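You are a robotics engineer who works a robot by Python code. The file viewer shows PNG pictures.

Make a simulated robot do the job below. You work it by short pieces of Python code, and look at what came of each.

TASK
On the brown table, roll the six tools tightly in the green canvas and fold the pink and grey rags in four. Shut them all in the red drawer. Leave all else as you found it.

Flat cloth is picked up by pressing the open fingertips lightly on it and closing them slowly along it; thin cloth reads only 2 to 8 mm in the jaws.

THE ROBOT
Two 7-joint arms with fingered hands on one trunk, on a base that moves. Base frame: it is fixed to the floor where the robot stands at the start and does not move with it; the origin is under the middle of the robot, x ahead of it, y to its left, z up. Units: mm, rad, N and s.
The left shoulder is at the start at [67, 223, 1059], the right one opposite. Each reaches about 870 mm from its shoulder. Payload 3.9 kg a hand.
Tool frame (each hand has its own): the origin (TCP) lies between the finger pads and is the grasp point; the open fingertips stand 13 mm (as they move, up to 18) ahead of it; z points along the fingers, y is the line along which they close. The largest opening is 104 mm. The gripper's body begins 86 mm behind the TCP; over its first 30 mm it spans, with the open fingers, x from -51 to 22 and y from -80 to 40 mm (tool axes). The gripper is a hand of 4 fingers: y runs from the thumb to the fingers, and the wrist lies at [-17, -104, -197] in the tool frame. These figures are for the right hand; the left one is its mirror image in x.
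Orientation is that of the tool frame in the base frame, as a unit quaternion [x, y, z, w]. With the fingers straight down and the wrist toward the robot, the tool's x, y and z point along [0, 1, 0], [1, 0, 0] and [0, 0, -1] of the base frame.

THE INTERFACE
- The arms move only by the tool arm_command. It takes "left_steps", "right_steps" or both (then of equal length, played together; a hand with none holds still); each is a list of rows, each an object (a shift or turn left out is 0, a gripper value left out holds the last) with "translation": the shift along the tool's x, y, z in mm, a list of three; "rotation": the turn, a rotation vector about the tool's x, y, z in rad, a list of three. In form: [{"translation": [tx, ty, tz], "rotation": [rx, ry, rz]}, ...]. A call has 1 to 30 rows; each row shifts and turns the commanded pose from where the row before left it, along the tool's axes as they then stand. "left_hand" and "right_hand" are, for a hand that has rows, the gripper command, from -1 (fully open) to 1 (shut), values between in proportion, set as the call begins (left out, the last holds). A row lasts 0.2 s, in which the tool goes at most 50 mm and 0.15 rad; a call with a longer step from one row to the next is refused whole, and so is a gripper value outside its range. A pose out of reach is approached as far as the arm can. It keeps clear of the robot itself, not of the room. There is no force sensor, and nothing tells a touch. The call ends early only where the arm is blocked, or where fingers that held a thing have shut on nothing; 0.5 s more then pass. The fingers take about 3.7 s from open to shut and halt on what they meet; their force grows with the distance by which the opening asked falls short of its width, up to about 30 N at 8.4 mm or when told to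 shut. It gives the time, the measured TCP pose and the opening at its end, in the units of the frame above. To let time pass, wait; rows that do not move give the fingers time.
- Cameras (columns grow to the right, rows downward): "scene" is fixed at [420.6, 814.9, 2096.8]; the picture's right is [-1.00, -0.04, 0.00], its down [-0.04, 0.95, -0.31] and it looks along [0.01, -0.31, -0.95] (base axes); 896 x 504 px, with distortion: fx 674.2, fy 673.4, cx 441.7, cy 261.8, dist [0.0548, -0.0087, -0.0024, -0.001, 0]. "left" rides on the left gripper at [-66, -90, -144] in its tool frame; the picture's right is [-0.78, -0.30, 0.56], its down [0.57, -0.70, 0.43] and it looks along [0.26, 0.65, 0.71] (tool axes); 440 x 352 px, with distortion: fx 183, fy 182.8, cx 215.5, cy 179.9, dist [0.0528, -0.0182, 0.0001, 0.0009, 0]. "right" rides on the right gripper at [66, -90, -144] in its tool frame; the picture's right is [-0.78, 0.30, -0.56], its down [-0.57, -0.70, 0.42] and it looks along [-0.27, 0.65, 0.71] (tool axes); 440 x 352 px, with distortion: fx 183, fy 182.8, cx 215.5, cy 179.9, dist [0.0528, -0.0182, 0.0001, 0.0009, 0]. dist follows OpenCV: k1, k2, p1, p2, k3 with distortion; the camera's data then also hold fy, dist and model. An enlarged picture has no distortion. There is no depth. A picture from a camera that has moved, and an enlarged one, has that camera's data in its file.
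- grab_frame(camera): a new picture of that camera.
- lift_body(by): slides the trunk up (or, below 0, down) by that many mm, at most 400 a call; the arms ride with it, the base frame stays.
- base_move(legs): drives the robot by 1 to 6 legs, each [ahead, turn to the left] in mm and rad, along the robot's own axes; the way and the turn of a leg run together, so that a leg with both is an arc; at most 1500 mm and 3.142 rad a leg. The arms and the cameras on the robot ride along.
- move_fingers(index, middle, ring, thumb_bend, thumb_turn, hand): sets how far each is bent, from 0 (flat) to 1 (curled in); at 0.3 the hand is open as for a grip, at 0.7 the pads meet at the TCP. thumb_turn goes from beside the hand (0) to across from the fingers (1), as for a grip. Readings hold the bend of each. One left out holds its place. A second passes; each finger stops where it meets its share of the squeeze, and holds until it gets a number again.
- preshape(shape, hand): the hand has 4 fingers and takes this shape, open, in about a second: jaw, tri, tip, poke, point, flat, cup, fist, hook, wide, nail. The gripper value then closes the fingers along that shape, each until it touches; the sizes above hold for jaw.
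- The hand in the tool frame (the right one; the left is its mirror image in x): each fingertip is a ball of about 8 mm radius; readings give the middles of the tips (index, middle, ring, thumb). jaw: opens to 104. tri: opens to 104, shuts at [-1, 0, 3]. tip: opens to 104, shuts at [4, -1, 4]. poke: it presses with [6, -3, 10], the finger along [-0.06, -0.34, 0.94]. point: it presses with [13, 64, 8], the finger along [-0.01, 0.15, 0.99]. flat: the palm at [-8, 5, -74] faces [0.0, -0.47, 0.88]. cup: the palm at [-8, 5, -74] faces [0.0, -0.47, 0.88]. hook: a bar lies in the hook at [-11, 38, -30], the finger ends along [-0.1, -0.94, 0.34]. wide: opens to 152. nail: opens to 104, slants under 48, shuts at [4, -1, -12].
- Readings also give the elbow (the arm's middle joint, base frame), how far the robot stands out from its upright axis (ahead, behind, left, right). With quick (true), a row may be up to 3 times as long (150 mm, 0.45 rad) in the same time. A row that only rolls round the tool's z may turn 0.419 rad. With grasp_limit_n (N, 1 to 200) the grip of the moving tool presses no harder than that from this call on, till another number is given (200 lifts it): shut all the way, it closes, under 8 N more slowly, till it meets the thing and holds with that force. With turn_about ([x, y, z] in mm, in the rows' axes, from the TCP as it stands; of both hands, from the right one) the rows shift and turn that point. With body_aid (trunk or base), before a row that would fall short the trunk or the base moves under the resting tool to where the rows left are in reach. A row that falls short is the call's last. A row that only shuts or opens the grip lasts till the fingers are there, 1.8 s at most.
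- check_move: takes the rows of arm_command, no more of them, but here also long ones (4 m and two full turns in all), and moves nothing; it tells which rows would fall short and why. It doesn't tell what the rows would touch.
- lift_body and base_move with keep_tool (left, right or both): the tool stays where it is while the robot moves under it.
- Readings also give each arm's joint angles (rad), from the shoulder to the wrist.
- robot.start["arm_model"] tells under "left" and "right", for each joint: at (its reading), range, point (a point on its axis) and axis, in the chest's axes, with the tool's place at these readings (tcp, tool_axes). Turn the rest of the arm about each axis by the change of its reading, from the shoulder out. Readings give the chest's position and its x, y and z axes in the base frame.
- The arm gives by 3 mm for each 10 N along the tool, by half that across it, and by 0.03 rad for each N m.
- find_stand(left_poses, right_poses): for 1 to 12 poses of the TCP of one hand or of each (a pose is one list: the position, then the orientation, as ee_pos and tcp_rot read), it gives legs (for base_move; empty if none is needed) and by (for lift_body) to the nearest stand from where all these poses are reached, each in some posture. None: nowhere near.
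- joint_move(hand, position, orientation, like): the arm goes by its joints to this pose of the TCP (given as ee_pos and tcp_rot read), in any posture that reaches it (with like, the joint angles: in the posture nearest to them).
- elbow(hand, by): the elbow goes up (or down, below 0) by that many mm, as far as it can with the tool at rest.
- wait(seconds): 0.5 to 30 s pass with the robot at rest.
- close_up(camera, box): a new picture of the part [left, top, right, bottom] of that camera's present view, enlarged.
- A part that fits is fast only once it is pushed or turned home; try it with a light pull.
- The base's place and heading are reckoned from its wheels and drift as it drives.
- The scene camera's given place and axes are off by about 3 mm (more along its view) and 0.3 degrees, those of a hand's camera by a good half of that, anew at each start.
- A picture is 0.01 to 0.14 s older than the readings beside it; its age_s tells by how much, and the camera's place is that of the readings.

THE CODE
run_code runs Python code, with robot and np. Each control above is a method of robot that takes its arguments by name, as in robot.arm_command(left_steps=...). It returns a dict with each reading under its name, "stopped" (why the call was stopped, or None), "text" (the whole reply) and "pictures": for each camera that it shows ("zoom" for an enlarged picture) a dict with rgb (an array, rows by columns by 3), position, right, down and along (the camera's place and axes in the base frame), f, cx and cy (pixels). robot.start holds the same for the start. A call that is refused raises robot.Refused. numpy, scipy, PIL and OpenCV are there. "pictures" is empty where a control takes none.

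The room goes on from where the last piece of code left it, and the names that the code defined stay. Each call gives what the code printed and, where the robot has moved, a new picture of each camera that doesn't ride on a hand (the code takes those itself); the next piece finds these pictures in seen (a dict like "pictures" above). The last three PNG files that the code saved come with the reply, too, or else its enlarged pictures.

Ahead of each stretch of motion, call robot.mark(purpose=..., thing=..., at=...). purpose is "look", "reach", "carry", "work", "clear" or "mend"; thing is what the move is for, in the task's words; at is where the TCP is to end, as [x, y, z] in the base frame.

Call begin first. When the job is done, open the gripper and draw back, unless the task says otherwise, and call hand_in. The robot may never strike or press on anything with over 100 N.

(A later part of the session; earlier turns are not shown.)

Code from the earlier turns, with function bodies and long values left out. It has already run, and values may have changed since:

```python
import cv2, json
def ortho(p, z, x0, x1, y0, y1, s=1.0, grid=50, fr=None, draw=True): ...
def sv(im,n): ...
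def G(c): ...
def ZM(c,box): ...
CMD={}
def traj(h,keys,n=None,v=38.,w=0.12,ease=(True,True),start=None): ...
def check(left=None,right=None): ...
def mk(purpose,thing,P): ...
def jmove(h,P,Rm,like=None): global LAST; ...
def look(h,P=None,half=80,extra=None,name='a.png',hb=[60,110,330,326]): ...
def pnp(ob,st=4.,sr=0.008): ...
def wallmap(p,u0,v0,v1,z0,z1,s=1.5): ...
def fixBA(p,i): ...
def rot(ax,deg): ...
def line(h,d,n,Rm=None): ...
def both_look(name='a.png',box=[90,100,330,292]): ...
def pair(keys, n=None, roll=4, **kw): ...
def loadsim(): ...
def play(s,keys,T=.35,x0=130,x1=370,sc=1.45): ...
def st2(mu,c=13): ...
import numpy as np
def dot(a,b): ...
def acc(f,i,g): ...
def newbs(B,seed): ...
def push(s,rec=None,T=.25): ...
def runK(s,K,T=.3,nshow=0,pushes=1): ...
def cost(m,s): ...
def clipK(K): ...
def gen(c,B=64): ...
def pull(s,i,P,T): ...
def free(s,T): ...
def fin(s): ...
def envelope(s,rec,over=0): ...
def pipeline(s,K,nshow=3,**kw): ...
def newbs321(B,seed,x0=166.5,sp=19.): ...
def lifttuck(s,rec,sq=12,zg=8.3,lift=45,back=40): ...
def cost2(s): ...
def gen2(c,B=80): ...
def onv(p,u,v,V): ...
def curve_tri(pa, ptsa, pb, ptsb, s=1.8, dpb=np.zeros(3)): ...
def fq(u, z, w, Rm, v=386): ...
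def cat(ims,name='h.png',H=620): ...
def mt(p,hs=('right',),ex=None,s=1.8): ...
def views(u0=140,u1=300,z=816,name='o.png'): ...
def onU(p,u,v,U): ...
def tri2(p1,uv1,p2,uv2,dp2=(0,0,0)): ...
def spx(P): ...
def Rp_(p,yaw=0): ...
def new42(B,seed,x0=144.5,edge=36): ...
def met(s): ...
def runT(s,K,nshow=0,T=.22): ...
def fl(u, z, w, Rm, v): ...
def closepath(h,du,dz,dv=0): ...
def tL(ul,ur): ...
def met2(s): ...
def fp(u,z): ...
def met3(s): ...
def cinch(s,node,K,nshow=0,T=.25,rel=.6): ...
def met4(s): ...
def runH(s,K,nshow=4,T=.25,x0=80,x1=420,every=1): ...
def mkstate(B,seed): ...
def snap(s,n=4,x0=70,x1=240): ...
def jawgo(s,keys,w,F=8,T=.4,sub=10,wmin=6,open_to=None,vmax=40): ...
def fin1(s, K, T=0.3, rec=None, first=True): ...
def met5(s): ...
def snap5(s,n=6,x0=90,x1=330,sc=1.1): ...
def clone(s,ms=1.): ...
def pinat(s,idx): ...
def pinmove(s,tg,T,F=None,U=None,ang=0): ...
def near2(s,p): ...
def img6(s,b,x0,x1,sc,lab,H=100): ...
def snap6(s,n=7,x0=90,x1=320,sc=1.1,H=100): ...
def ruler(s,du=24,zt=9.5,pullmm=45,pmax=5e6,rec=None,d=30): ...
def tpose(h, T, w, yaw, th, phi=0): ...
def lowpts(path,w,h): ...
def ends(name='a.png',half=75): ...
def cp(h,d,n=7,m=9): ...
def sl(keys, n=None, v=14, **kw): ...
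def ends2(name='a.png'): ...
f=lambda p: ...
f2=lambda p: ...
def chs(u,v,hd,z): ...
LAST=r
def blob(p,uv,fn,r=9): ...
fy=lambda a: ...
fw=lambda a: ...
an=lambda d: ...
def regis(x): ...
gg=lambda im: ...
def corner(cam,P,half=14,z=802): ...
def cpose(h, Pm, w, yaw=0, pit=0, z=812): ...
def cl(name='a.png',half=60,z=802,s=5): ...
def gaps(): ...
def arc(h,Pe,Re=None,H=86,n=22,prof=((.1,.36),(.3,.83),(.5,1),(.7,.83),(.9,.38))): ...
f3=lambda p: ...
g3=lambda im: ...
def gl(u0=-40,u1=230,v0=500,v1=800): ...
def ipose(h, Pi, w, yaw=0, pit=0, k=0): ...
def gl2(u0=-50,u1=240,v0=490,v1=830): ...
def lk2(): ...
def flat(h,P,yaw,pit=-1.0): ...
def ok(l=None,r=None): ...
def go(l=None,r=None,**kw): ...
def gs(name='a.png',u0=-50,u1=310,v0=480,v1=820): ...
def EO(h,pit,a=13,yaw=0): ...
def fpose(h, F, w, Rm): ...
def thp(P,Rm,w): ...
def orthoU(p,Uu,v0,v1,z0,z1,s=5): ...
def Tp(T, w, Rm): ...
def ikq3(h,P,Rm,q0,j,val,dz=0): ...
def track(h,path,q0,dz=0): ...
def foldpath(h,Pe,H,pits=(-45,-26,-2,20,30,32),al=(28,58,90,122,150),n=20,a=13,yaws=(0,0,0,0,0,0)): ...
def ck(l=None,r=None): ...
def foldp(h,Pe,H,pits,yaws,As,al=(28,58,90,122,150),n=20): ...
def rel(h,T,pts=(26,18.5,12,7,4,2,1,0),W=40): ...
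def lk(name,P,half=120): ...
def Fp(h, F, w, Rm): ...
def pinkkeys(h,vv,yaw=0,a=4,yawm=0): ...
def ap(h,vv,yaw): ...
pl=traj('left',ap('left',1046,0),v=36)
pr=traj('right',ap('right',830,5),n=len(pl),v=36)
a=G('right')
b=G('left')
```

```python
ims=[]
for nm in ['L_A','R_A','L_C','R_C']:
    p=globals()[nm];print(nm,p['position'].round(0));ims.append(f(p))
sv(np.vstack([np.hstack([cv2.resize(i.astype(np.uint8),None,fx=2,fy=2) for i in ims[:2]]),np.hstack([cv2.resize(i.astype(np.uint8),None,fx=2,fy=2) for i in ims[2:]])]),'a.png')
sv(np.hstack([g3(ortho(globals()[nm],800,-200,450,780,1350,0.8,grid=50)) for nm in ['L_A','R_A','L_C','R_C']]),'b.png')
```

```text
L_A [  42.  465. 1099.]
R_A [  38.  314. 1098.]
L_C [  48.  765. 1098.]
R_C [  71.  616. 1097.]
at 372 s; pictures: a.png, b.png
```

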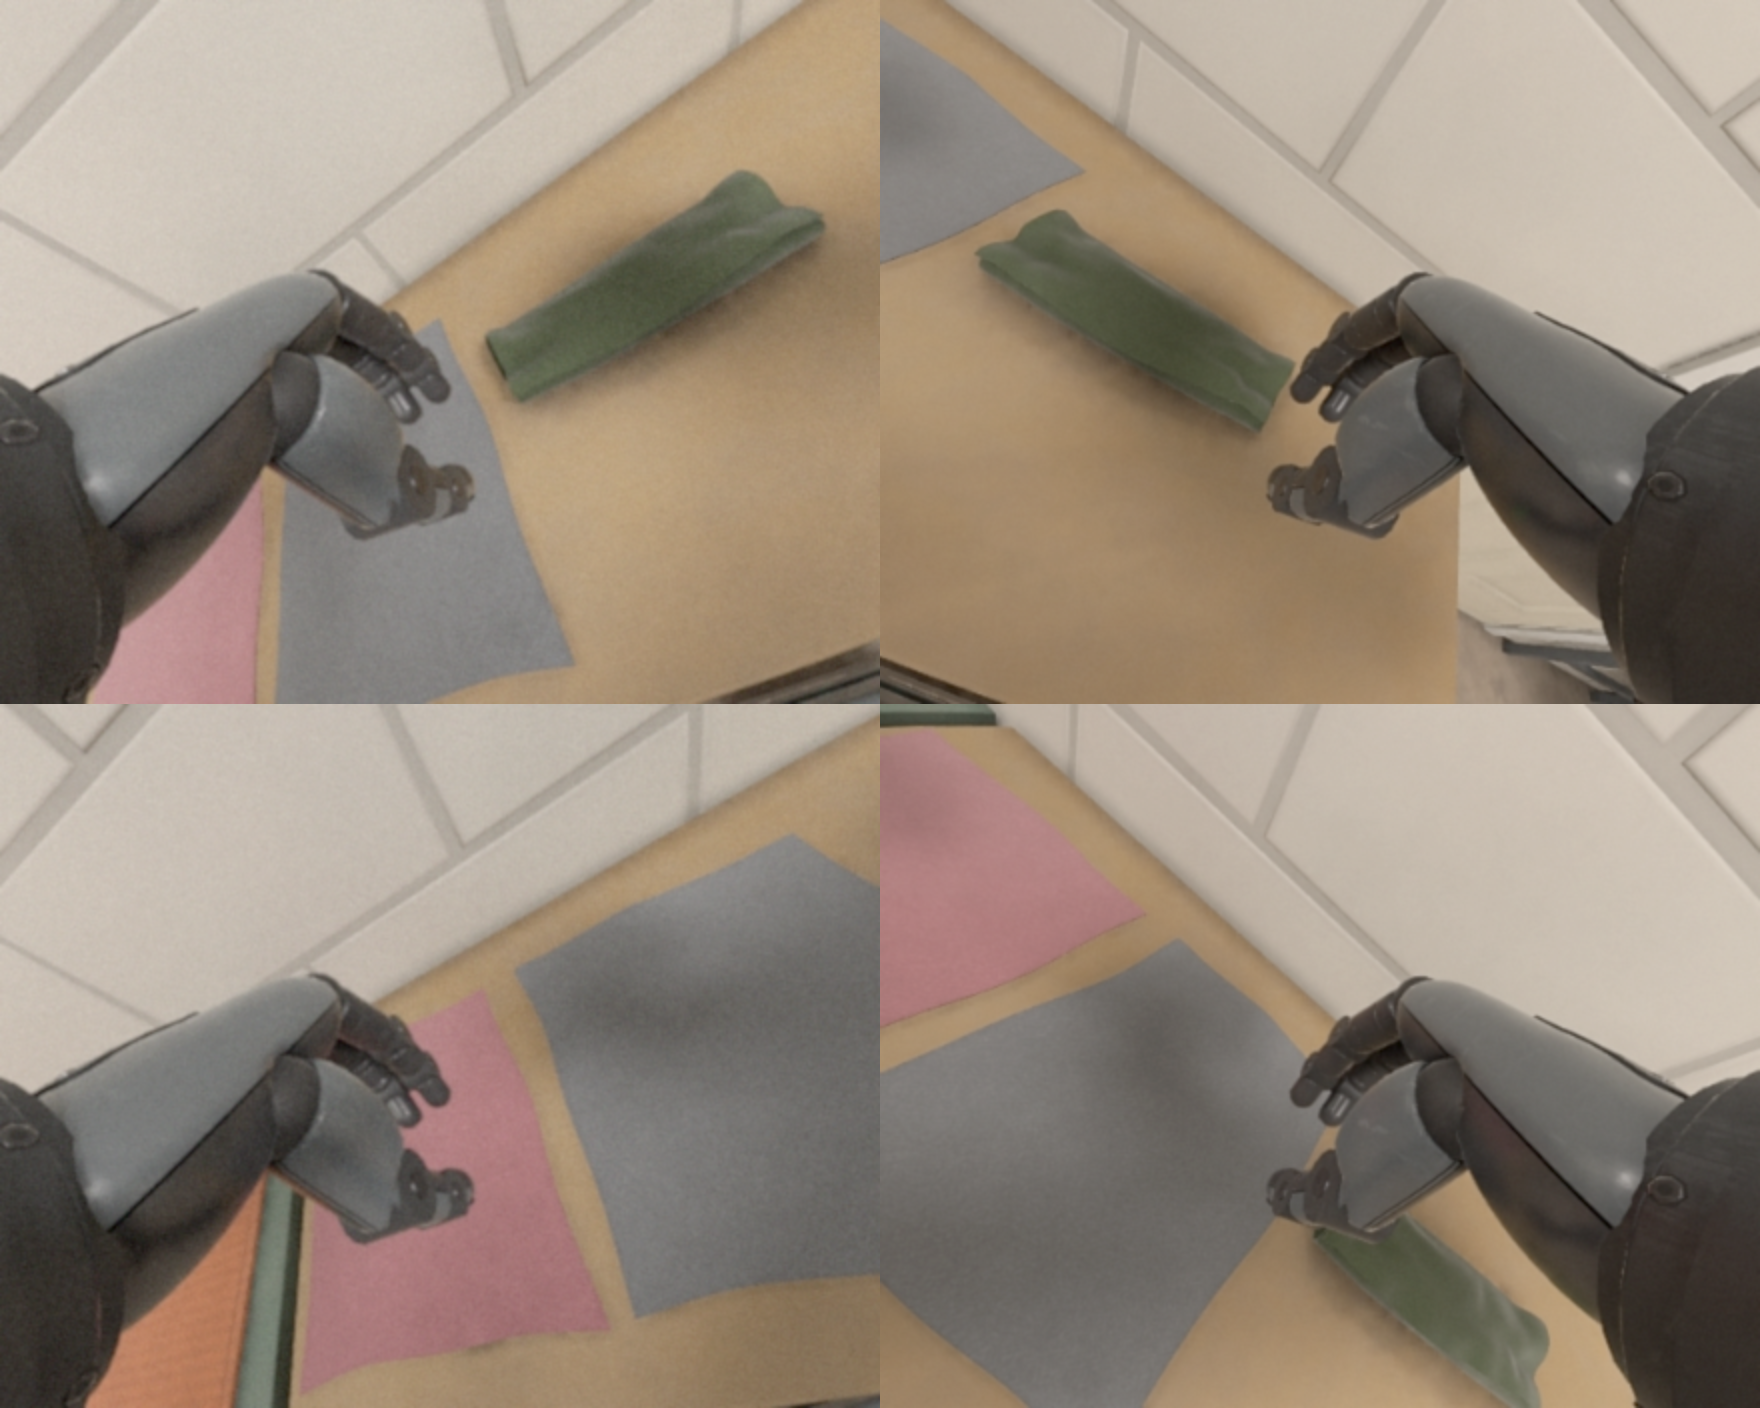

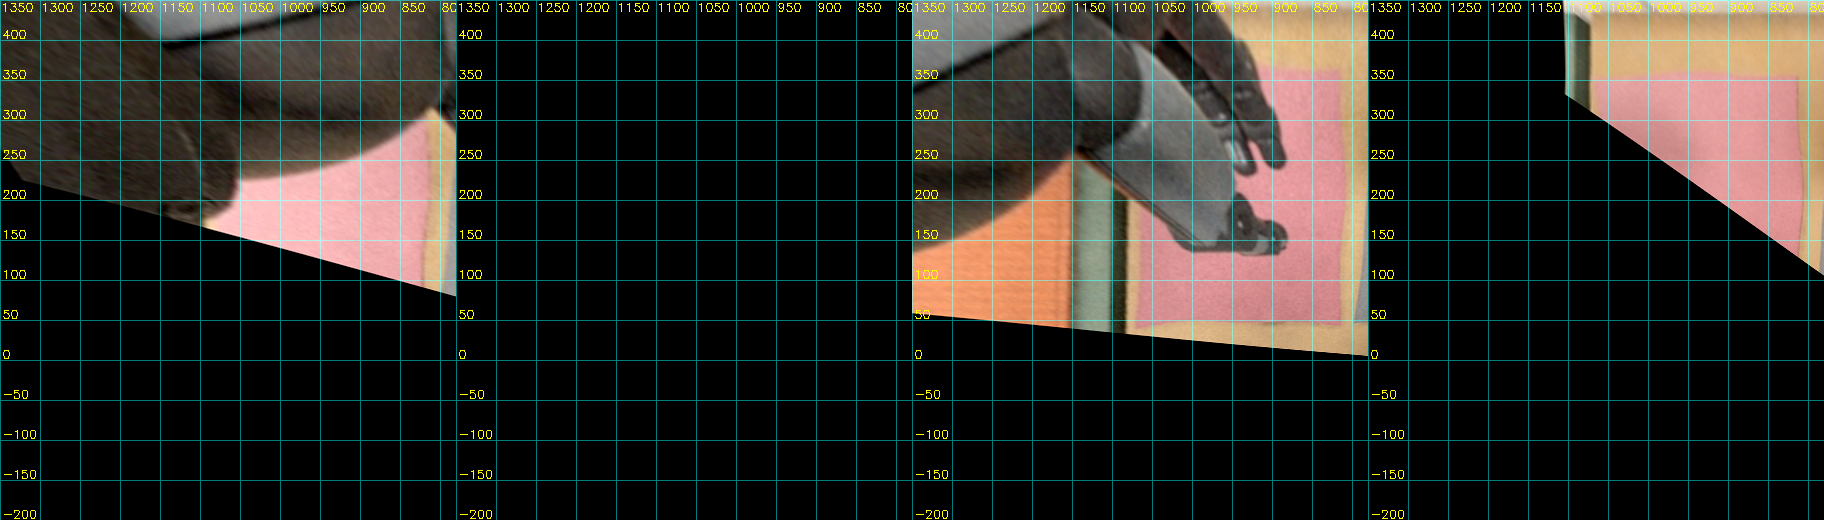

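```python
pl=traj('left',ap('left',1046,0),v=36);pr=traj('right',ap('right',830,12),n=len(pl),v=36)
print(ck(pl,pr))
mk('reach','pink rag',pr[-1][0])
r=go(pl[:11],pr[:11],lw=104,rw=104)
a=G('right');b=G('left');R_D,L_D=a,b
cat([f(b),f(a)],'a.png',H=700)
sv(np.hstack([g3(ortho(p,800,-200,450,520,1350,1.05,grid=50)) for p in (b,a)]),'b.png')
z=ZM('scene',[400,330,660,504]);sv(g3(ortho(z,808,60,260,520,760,3,grid=20)),'c.png')
```

```text
OK
t 375.7 stopped None
  left [ 55.3 964.5 891.1] err [-0.4  0.   0.1] [-0.  0. -0.] w 103.0 q [-0.72  0.76 -0.09  2.41  0.22 -0.38  0.43] 
    tips [[104.6, 949.5, 914.3], [109.8, 972.6, 915.3], [110.6, 996.6, 916.3], [2.7, 967.0, 862.0]]
  right [ 45.1 784.  889.7] err [-0.7  0.8  0.5] [ 0.1 -0.1  0.2] w 104.0 q [-0.03  0.2  -1.26  1.96 -1.02 -1.22  1.24] 
    tips [[91.8, 810.0, 916.6], [100.9, 788.6, 916.2], [104.8, 764.5, 918.4], [-4.0, 770.5, 858.8]]
at 376 s; pictures: scene, a.png, b.png, c.png
```

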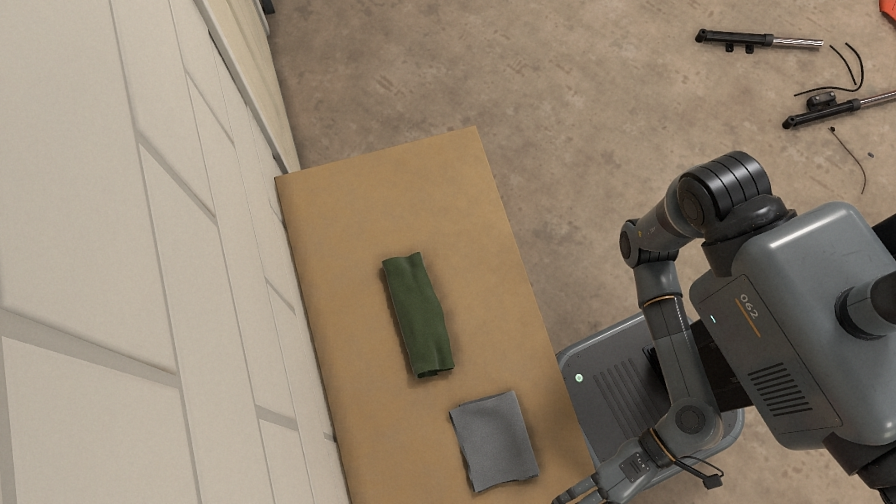

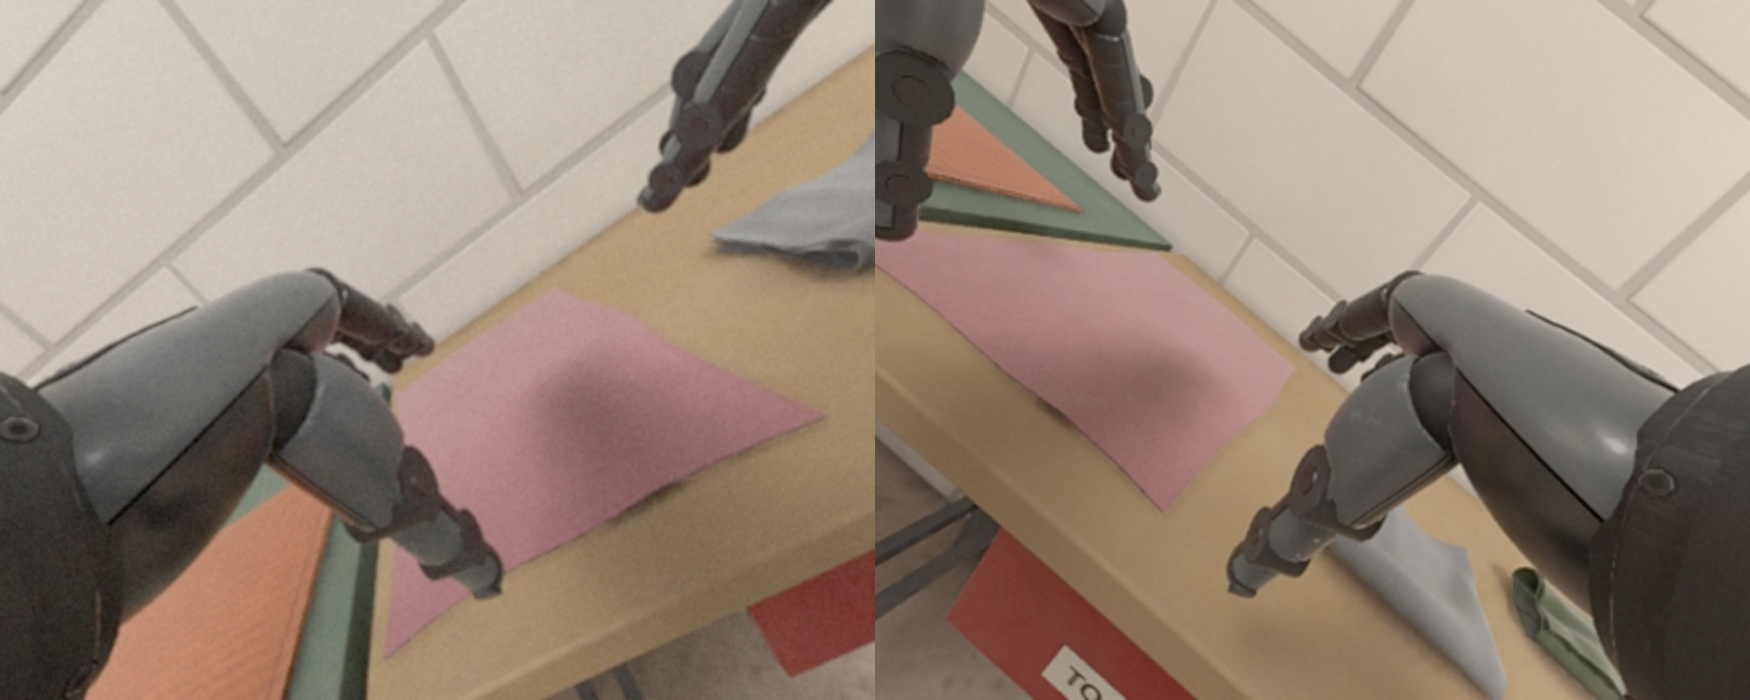

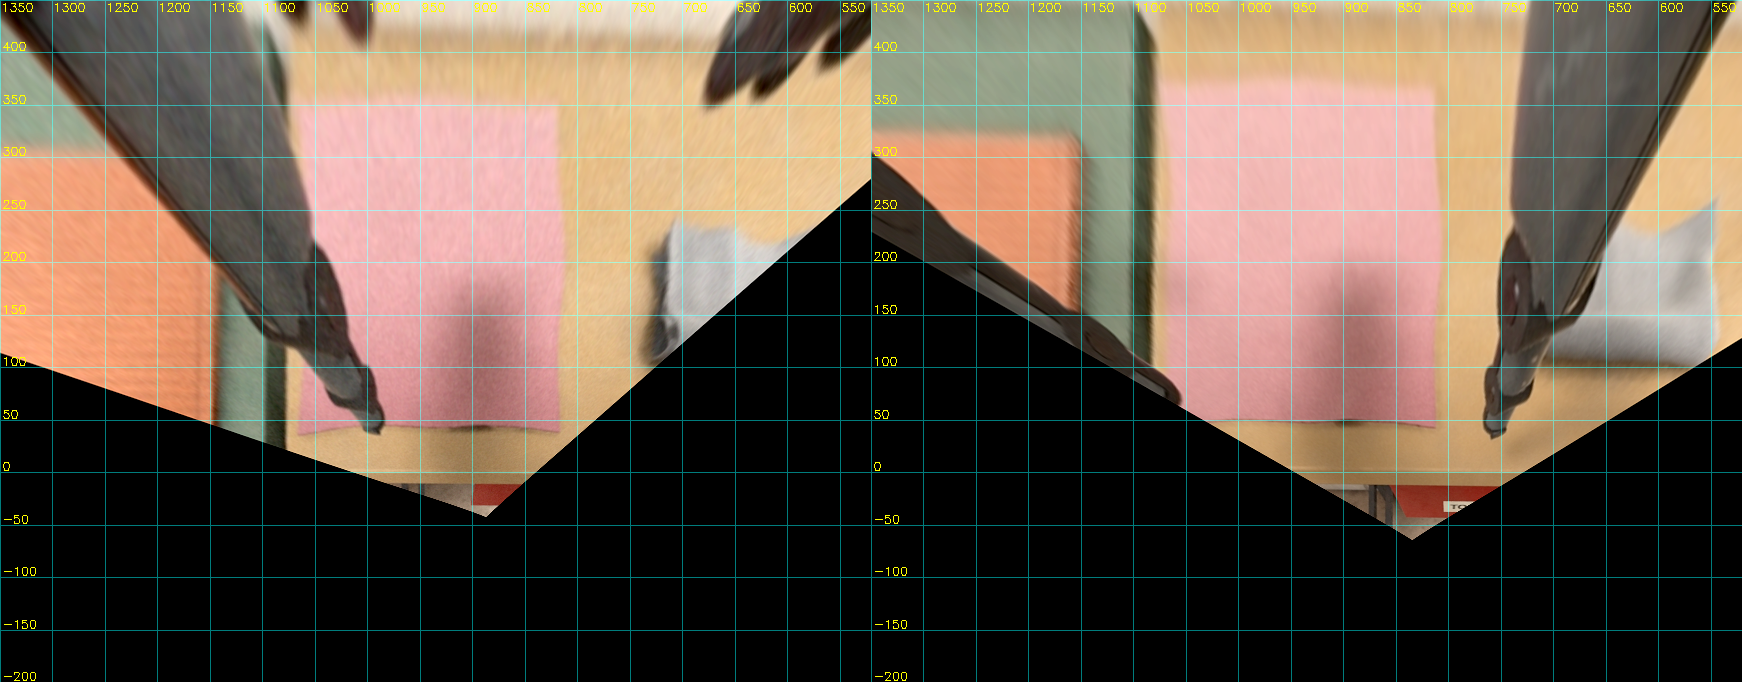

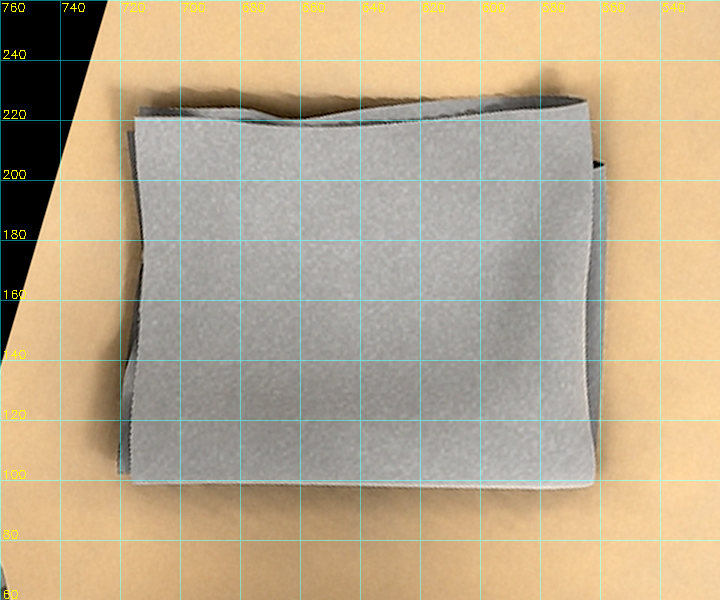

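```python
EL,ER=EO('left',-42,4,8),EO('right',-42,4,12)
kl=[Fp('left',(66,1018,895),104,EO('left',-40,4,6)),Fp('left',(66,1030,850),104,EL),Fp('left',(71,1032,817),104,EL)]
kr=[Fp('right',(66,826,895),104,EO('right',-40,4,12)),Fp('right',(66,835,850),104,ER),Fp('right',(71,836,819),104,ER)]
pl=traj('left',kl,v=24);pr=traj('right',kr,n=len(pl),v=24)
for (P,Rm),(Q,Qm) in zip(pl,pr): print(thp(P,Rm,104).round(0),thp(Q,Qm,104).round(0),(P+Rm@[-66,-90,-144]-Q-Qm@[66,-90,-144]).round(0))
print(ck(pl,pr))
# whole rest of the job for the check
def rest(h,v1,v2,yaw,yawm=0):
    E=lambda p,y=yaw:EO(h,p,4,y)
    ks=[Fp(h,(71,v1,808),104,E(-42)),Fp(h,(8,v1,808),104,E(-42)),Tp((-14,v2,770),50,E(-48)),Tp((-15,v2,800),0,E(-48))]
    Ps=ks[-1][0];Pe=np.array([270,v2,826.])
    for A,pt,ym in zip((28,58,90,122,150,180),(-43,-24,-2,20,30,32),(.4,1,.7,.25,0,0)):
        t=(1-np.cos(np.radians(A)))/2;P=Ps+(Pe-Ps)*t;P[2]=Ps[2]+(Pe[2]-Ps[2])*t**2+118*np.sin(np.radians(A));ks.append((P,E(pt,yaw+ym*yawm)))
    return ks
print(ck(pl+rest('left',1032,1032,8),pr+rest('right',836,838,12)))
```

```text
[ -3. 973. 856.] [ -9. 778. 853.] [ 19. 111.   6.]
[-15. 984. 846.] [-18. 792. 843.] [ 17. 102.   5.]
[-25. 996. 830.] [-26. 807. 828.] [16. 93.  3.]
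[ -26. 1005.  808.] [-27. 817. 807.] [17. 89.  2.]
[ -25. 1009.  784.] [-26. 821. 784.] [19. 87.  0.]
[ -23. 1012.  761.] [-24. 823. 762.] [19. 87. -1.]
[ -20. 1013.  745.] [-21. 823. 747.] [19. 88. -2.]
[ -19. 1013.  737.] [-20. 823. 739.] [19. 88. -2.]
OK
right hand(row 18: the arm is stretched; short by 8.0 mm and 0.0 rad; the last pose is in reach with the
at 376 s; pictures: scene
```

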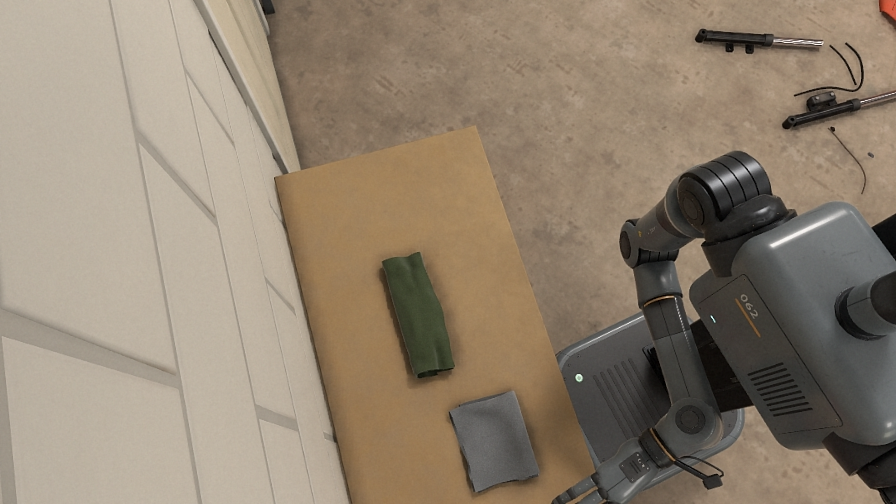

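```python
r=go(pl,pr)
pL,pR=lk('a.png',(40,930,790),150)
a=G('right');b=G('left')
sv(np.vstack([g3(orthoU(p,0,760,1120,700,850,3.6)) for p in (b,a)]),'b.png')
print(b['position'],a['position'])
```

```text
t 378.4 stopped None
  left [  24.3 1017.   780.1] err [-0.4  0.1  0.1] [-0.1  0.1  0.2] w 103.0 q [-0.75  0.4  -0.12  1.97  0.11  0.2   0.2 ] 
    tips [[68.7, 1008.8, 814.1], [69.5, 1032.3, 816.7], [66.1, 1056.0, 818.2], [-19.8, 1012.7, 739.4]]
  right [ 21.9 834.5 782.4] err [-0.5  0.2  0.4] [-0.   0.3  0. ] w 104.0 q [ 0.05  0.09 -1.38  1.38 -1.39 -1.21  1.8 ] 
    tips [[62.9, 858.1, 818.9], [71.4, 836.5, 819.5], [74.2, 812.2, 821.6], [-20.4, 823.5, 741.9]]
[-132.83  939.74  828.1 ] [-152.92  852.28  831.  ]
at 378 s; pictures: scene, a.png, b.png
```

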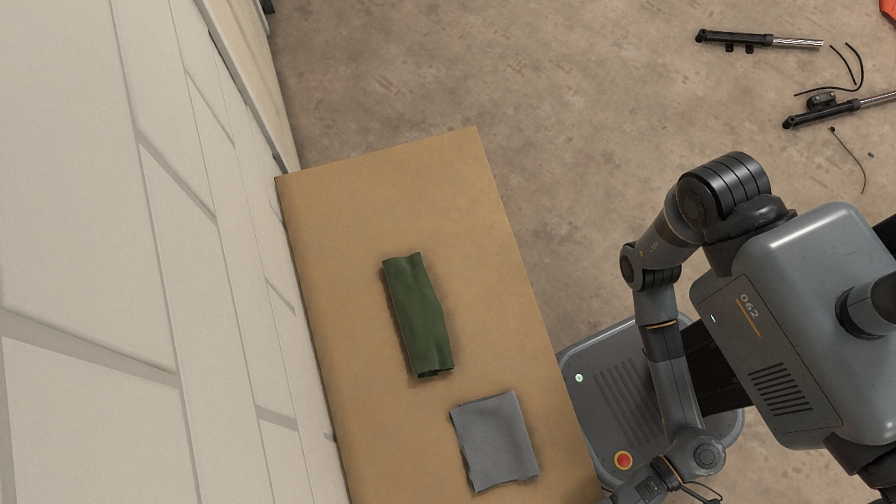

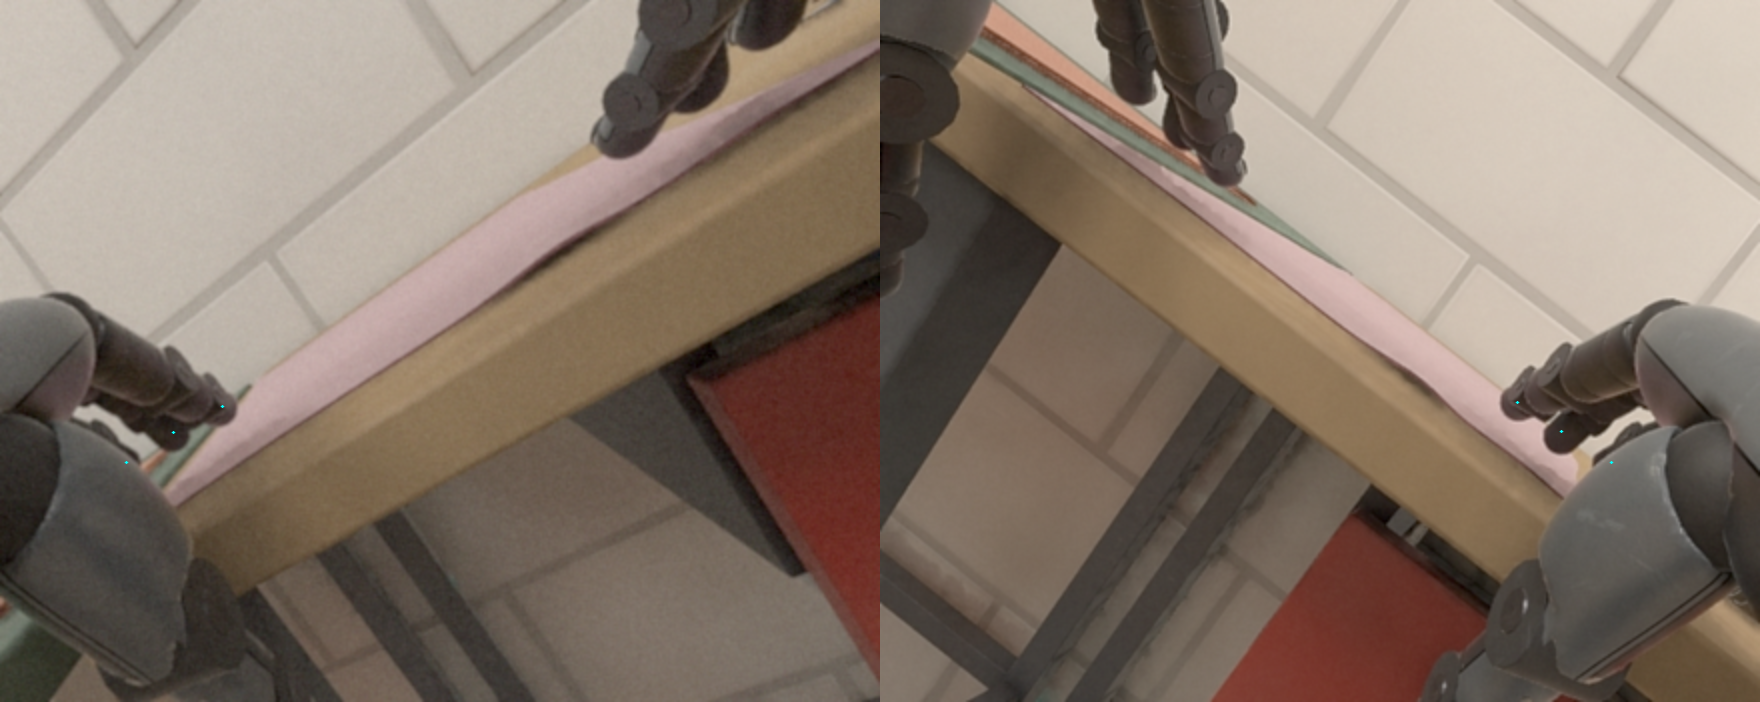

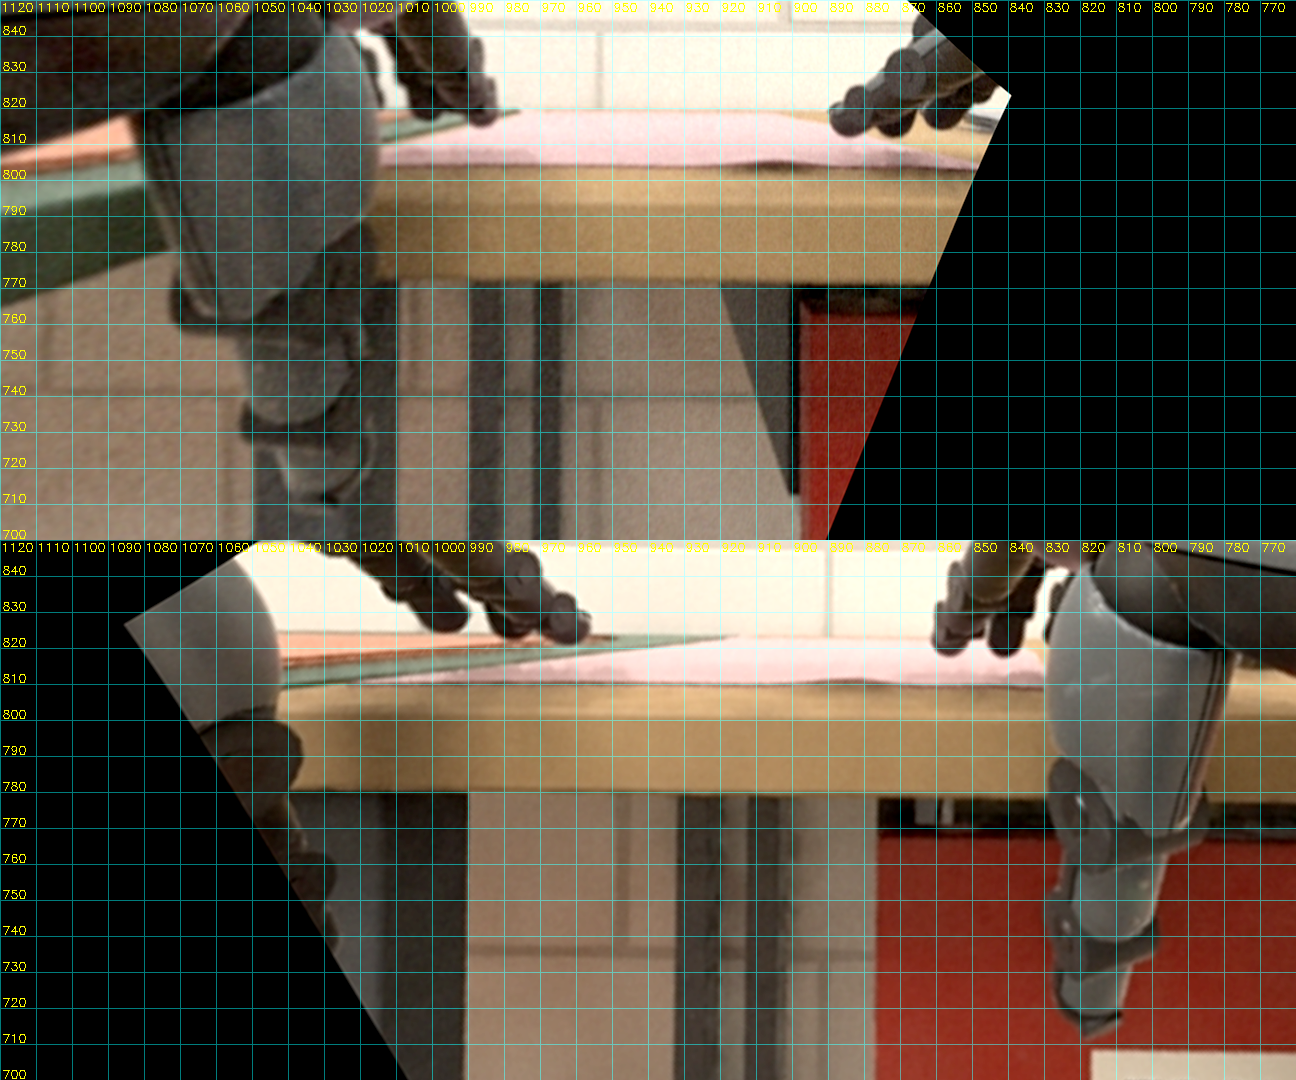

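```python
EL2=rot('x',-4)@EL
pl=traj('left',[Fp('left',(72,1032,804.8),104,EL2)],n=3);pr=traj('right',[Fp('right',(72,836,810.5),104,ER)],n=3)
r=go(pl,pr)
a=G('right');b=G('left')
sv(np.vstack([g3(orthoU(p,70,760,1120,780,850,4.5)) for p in (b,a)]),'b.png')
```

```text
t 379.5 stopped None
  left [  25.2 1014.5  768.5] err [-0.5  0.1 -0.5] [0.2 0.1 0.2] w 103.0 q [-0.73  0.42 -0.14  1.93  0.15  0.22  0.24] 
    tips [[69.5, 1008.4, 803.0], [70.4, 1032.1, 804.1], [66.9, 1055.8, 804.1], [-18.9, 1007.5, 728.1]]
  right [ 21.9 834.5 774.1] err [-1.5  0.2  0.6] [-0.   0.1 -0. ] w 104.0 q [ 0.05  0.08 -1.38  1.35 -1.4  -1.21  1.83] 
    tips [[62.8, 858.1, 810.7], [71.3, 836.5, 811.4], [74.1, 812.2, 813.5], [-20.3, 823.5, 733.5]]
at 379 s; pictures: scene, b.png
```

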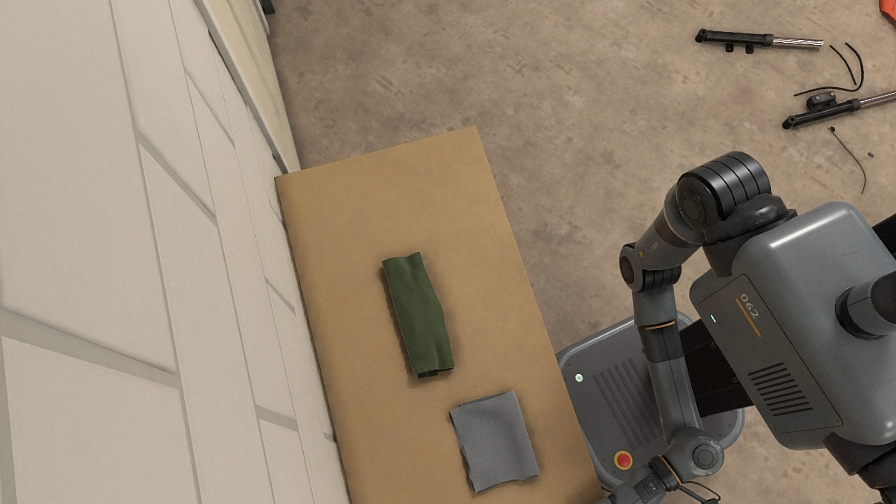

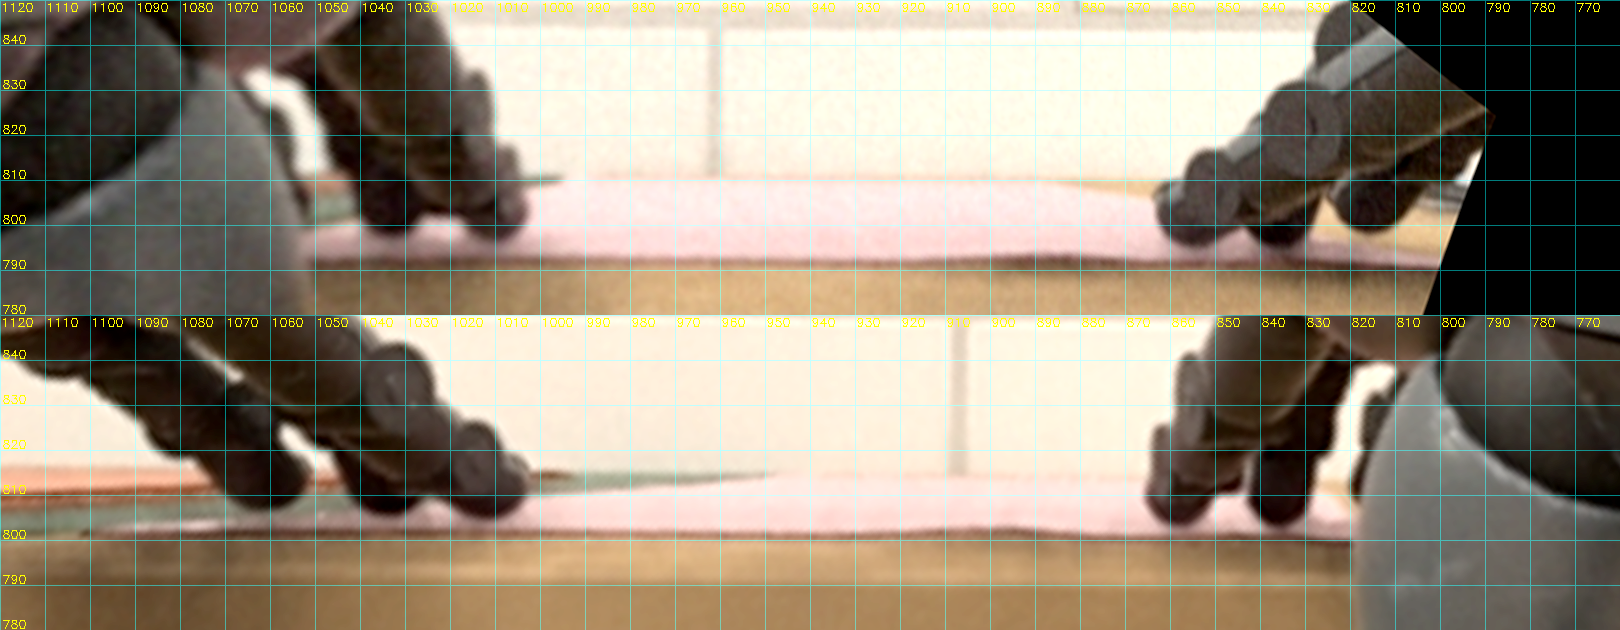

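```python
mk('work','pink rag',CMD['right'][0]+[-64,0,0])
PL0,PR0=CMD['left'][0]+[0,0,-3.5],CMD['right'][0]+[0,0,-1.8]
ds=[0,-1,-6,-15,-24,-30]
pl=[(PL0+[d,0,0],EL2) for d in ds];pr=[(PR0+[d,0,0],ER) for d in ds]
r=go(pl,pr)
a=G('right');b=G('left')
sv(np.vstack([g3(orthoU(p,15,760,1120,780,850,4.5)) for p in (b,a)]),'b.png')
pL,pR=lk('a.png',(40,930,790),150)
```

```text
t 381.1 stopped None
  left [  -4.8 1014.9  766.1] err [-0.5  0.5  0.6] [ 0.2 -0.1  0.2] w 103.3 q [-0.81  0.43 -0.14  1.94  0.15  0.29  0.24] 
    tips [[41.6, 1008.8, 804.5], [40.9, 1032.9, 802.9], [36.5, 1056.6, 802.6], [-48.8, 1008.0, 725.6]]
  right [ -8.2 834.3 773. ] err [-1.5 -0.1  1.3] [ 0.1 -0.1 -0.1] w 103.6 q [ 0.01  0.07 -1.43  1.34 -1.44 -1.25  1.84] 
    tips [[32.6, 857.7, 809.9], [41.0, 836.1, 810.5], [43.8, 811.8, 812.6], [-50.2, 823.3, 732.2]]
at 381 s; pictures: scene, b.png, a.png
```

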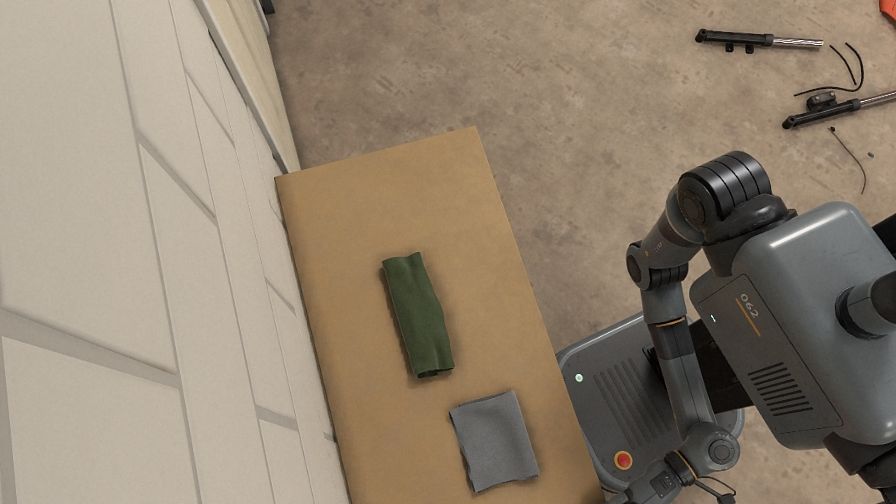

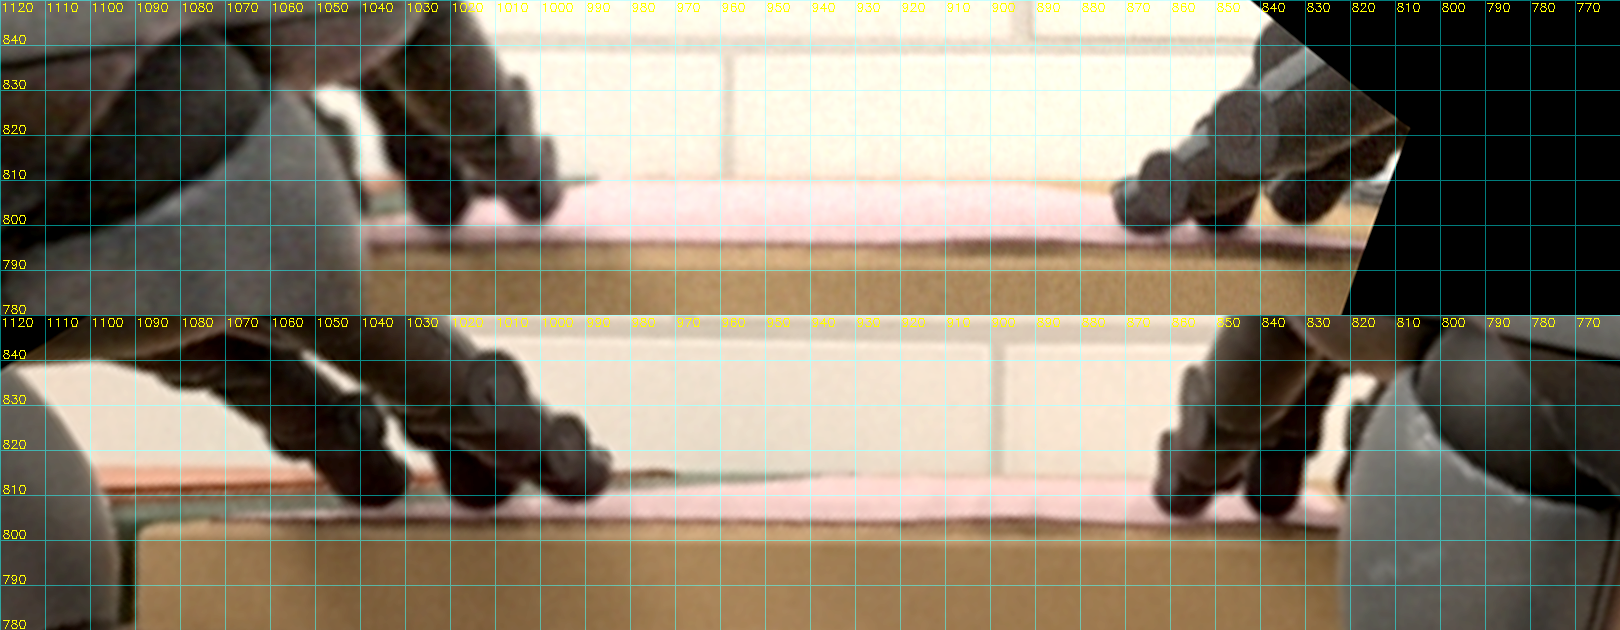

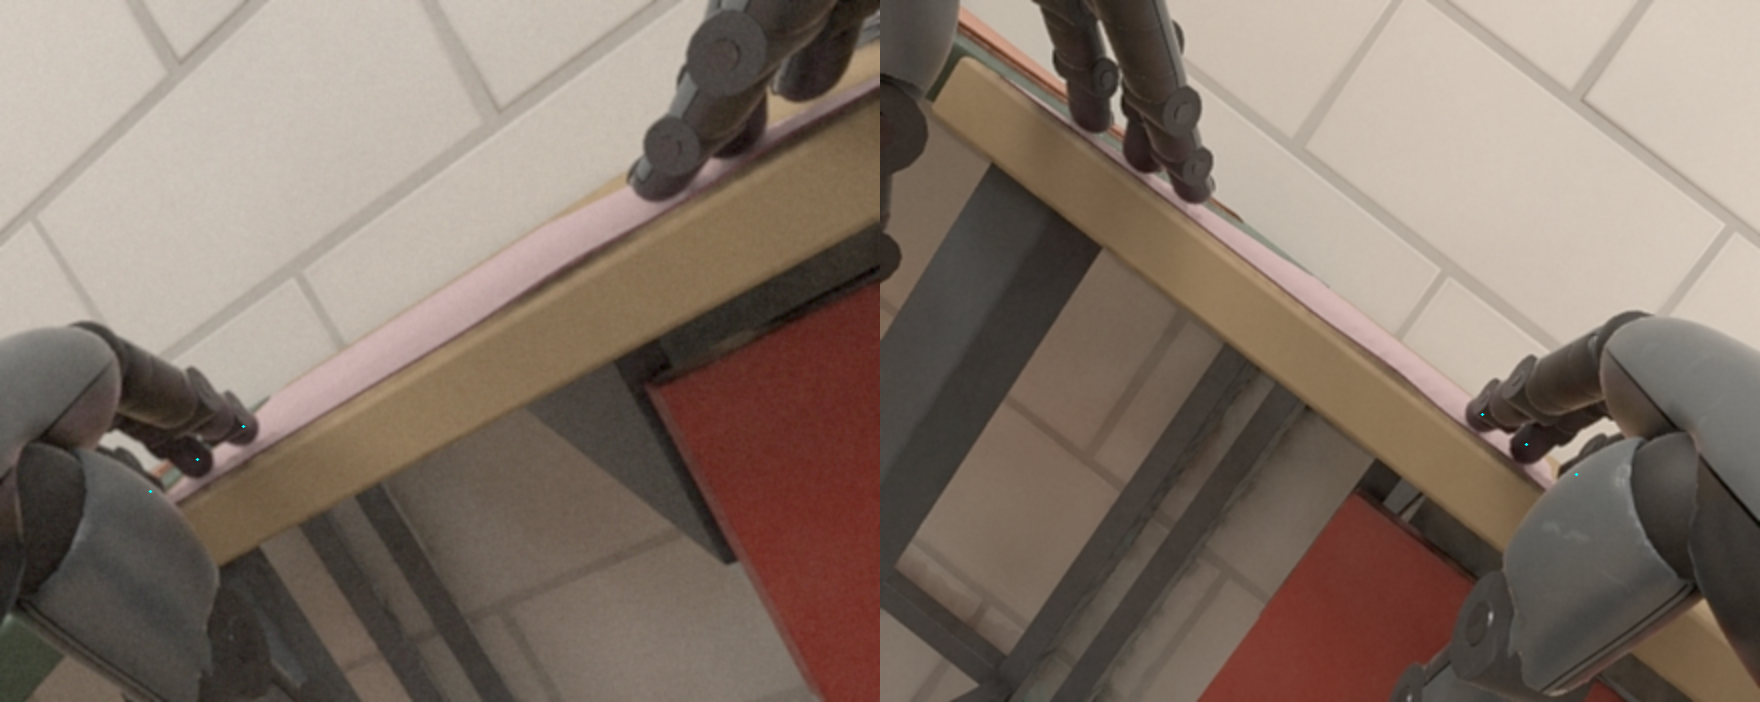

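```python
ds=[-34,-43,-53,-61,-64]
pl=[(PL0+[d,0,0],EL2) for d in ds];pr=[(PR0+[d,0,-0.5],ER) for d in ds]
r=go(pl,pr)
a=G('right');b=G('left')
sv(np.vstack([g3(orthoU(p,-20,760,1120,760,830,4.5)) for p in (b,a)]),'b.png')
pL,pR=lk('a.png',(0,930,790),150)
print(b['position'],a['position'])
```

```text
t 382.5 stopped None
  left [ -38.7 1014.6  766.7] err [-0.4  0.3  1.2] [-0.  -0.1  0.1] w 104.0 q [-0.9   0.45 -0.13  1.96  0.15  0.37  0.25] 
    tips [[7.7, 1008.7, 805.1], [7.5, 1032.1, 803.0], [2.0, 1056.3, 803.2], [-82.7, 1007.6, 726.2]]
  right [-42.3 834.4 772.9] err [-1.6  0.   1.7] [ 0.3 -0.3 -0.2] w 103.6 q [-0.02  0.07 -1.49  1.34 -1.46 -1.32  1.86] 
    tips [[-1.5, 857.6, 810.0], [6.9, 836.0, 810.5], [9.6, 811.7, 812.5], [-84.2, 823.7, 731.9]]
[-195.85  940.88  819.2 ] [-217.37  852.13  820.1 ]
at 383 s; pictures: scene, b.png, a.png
```

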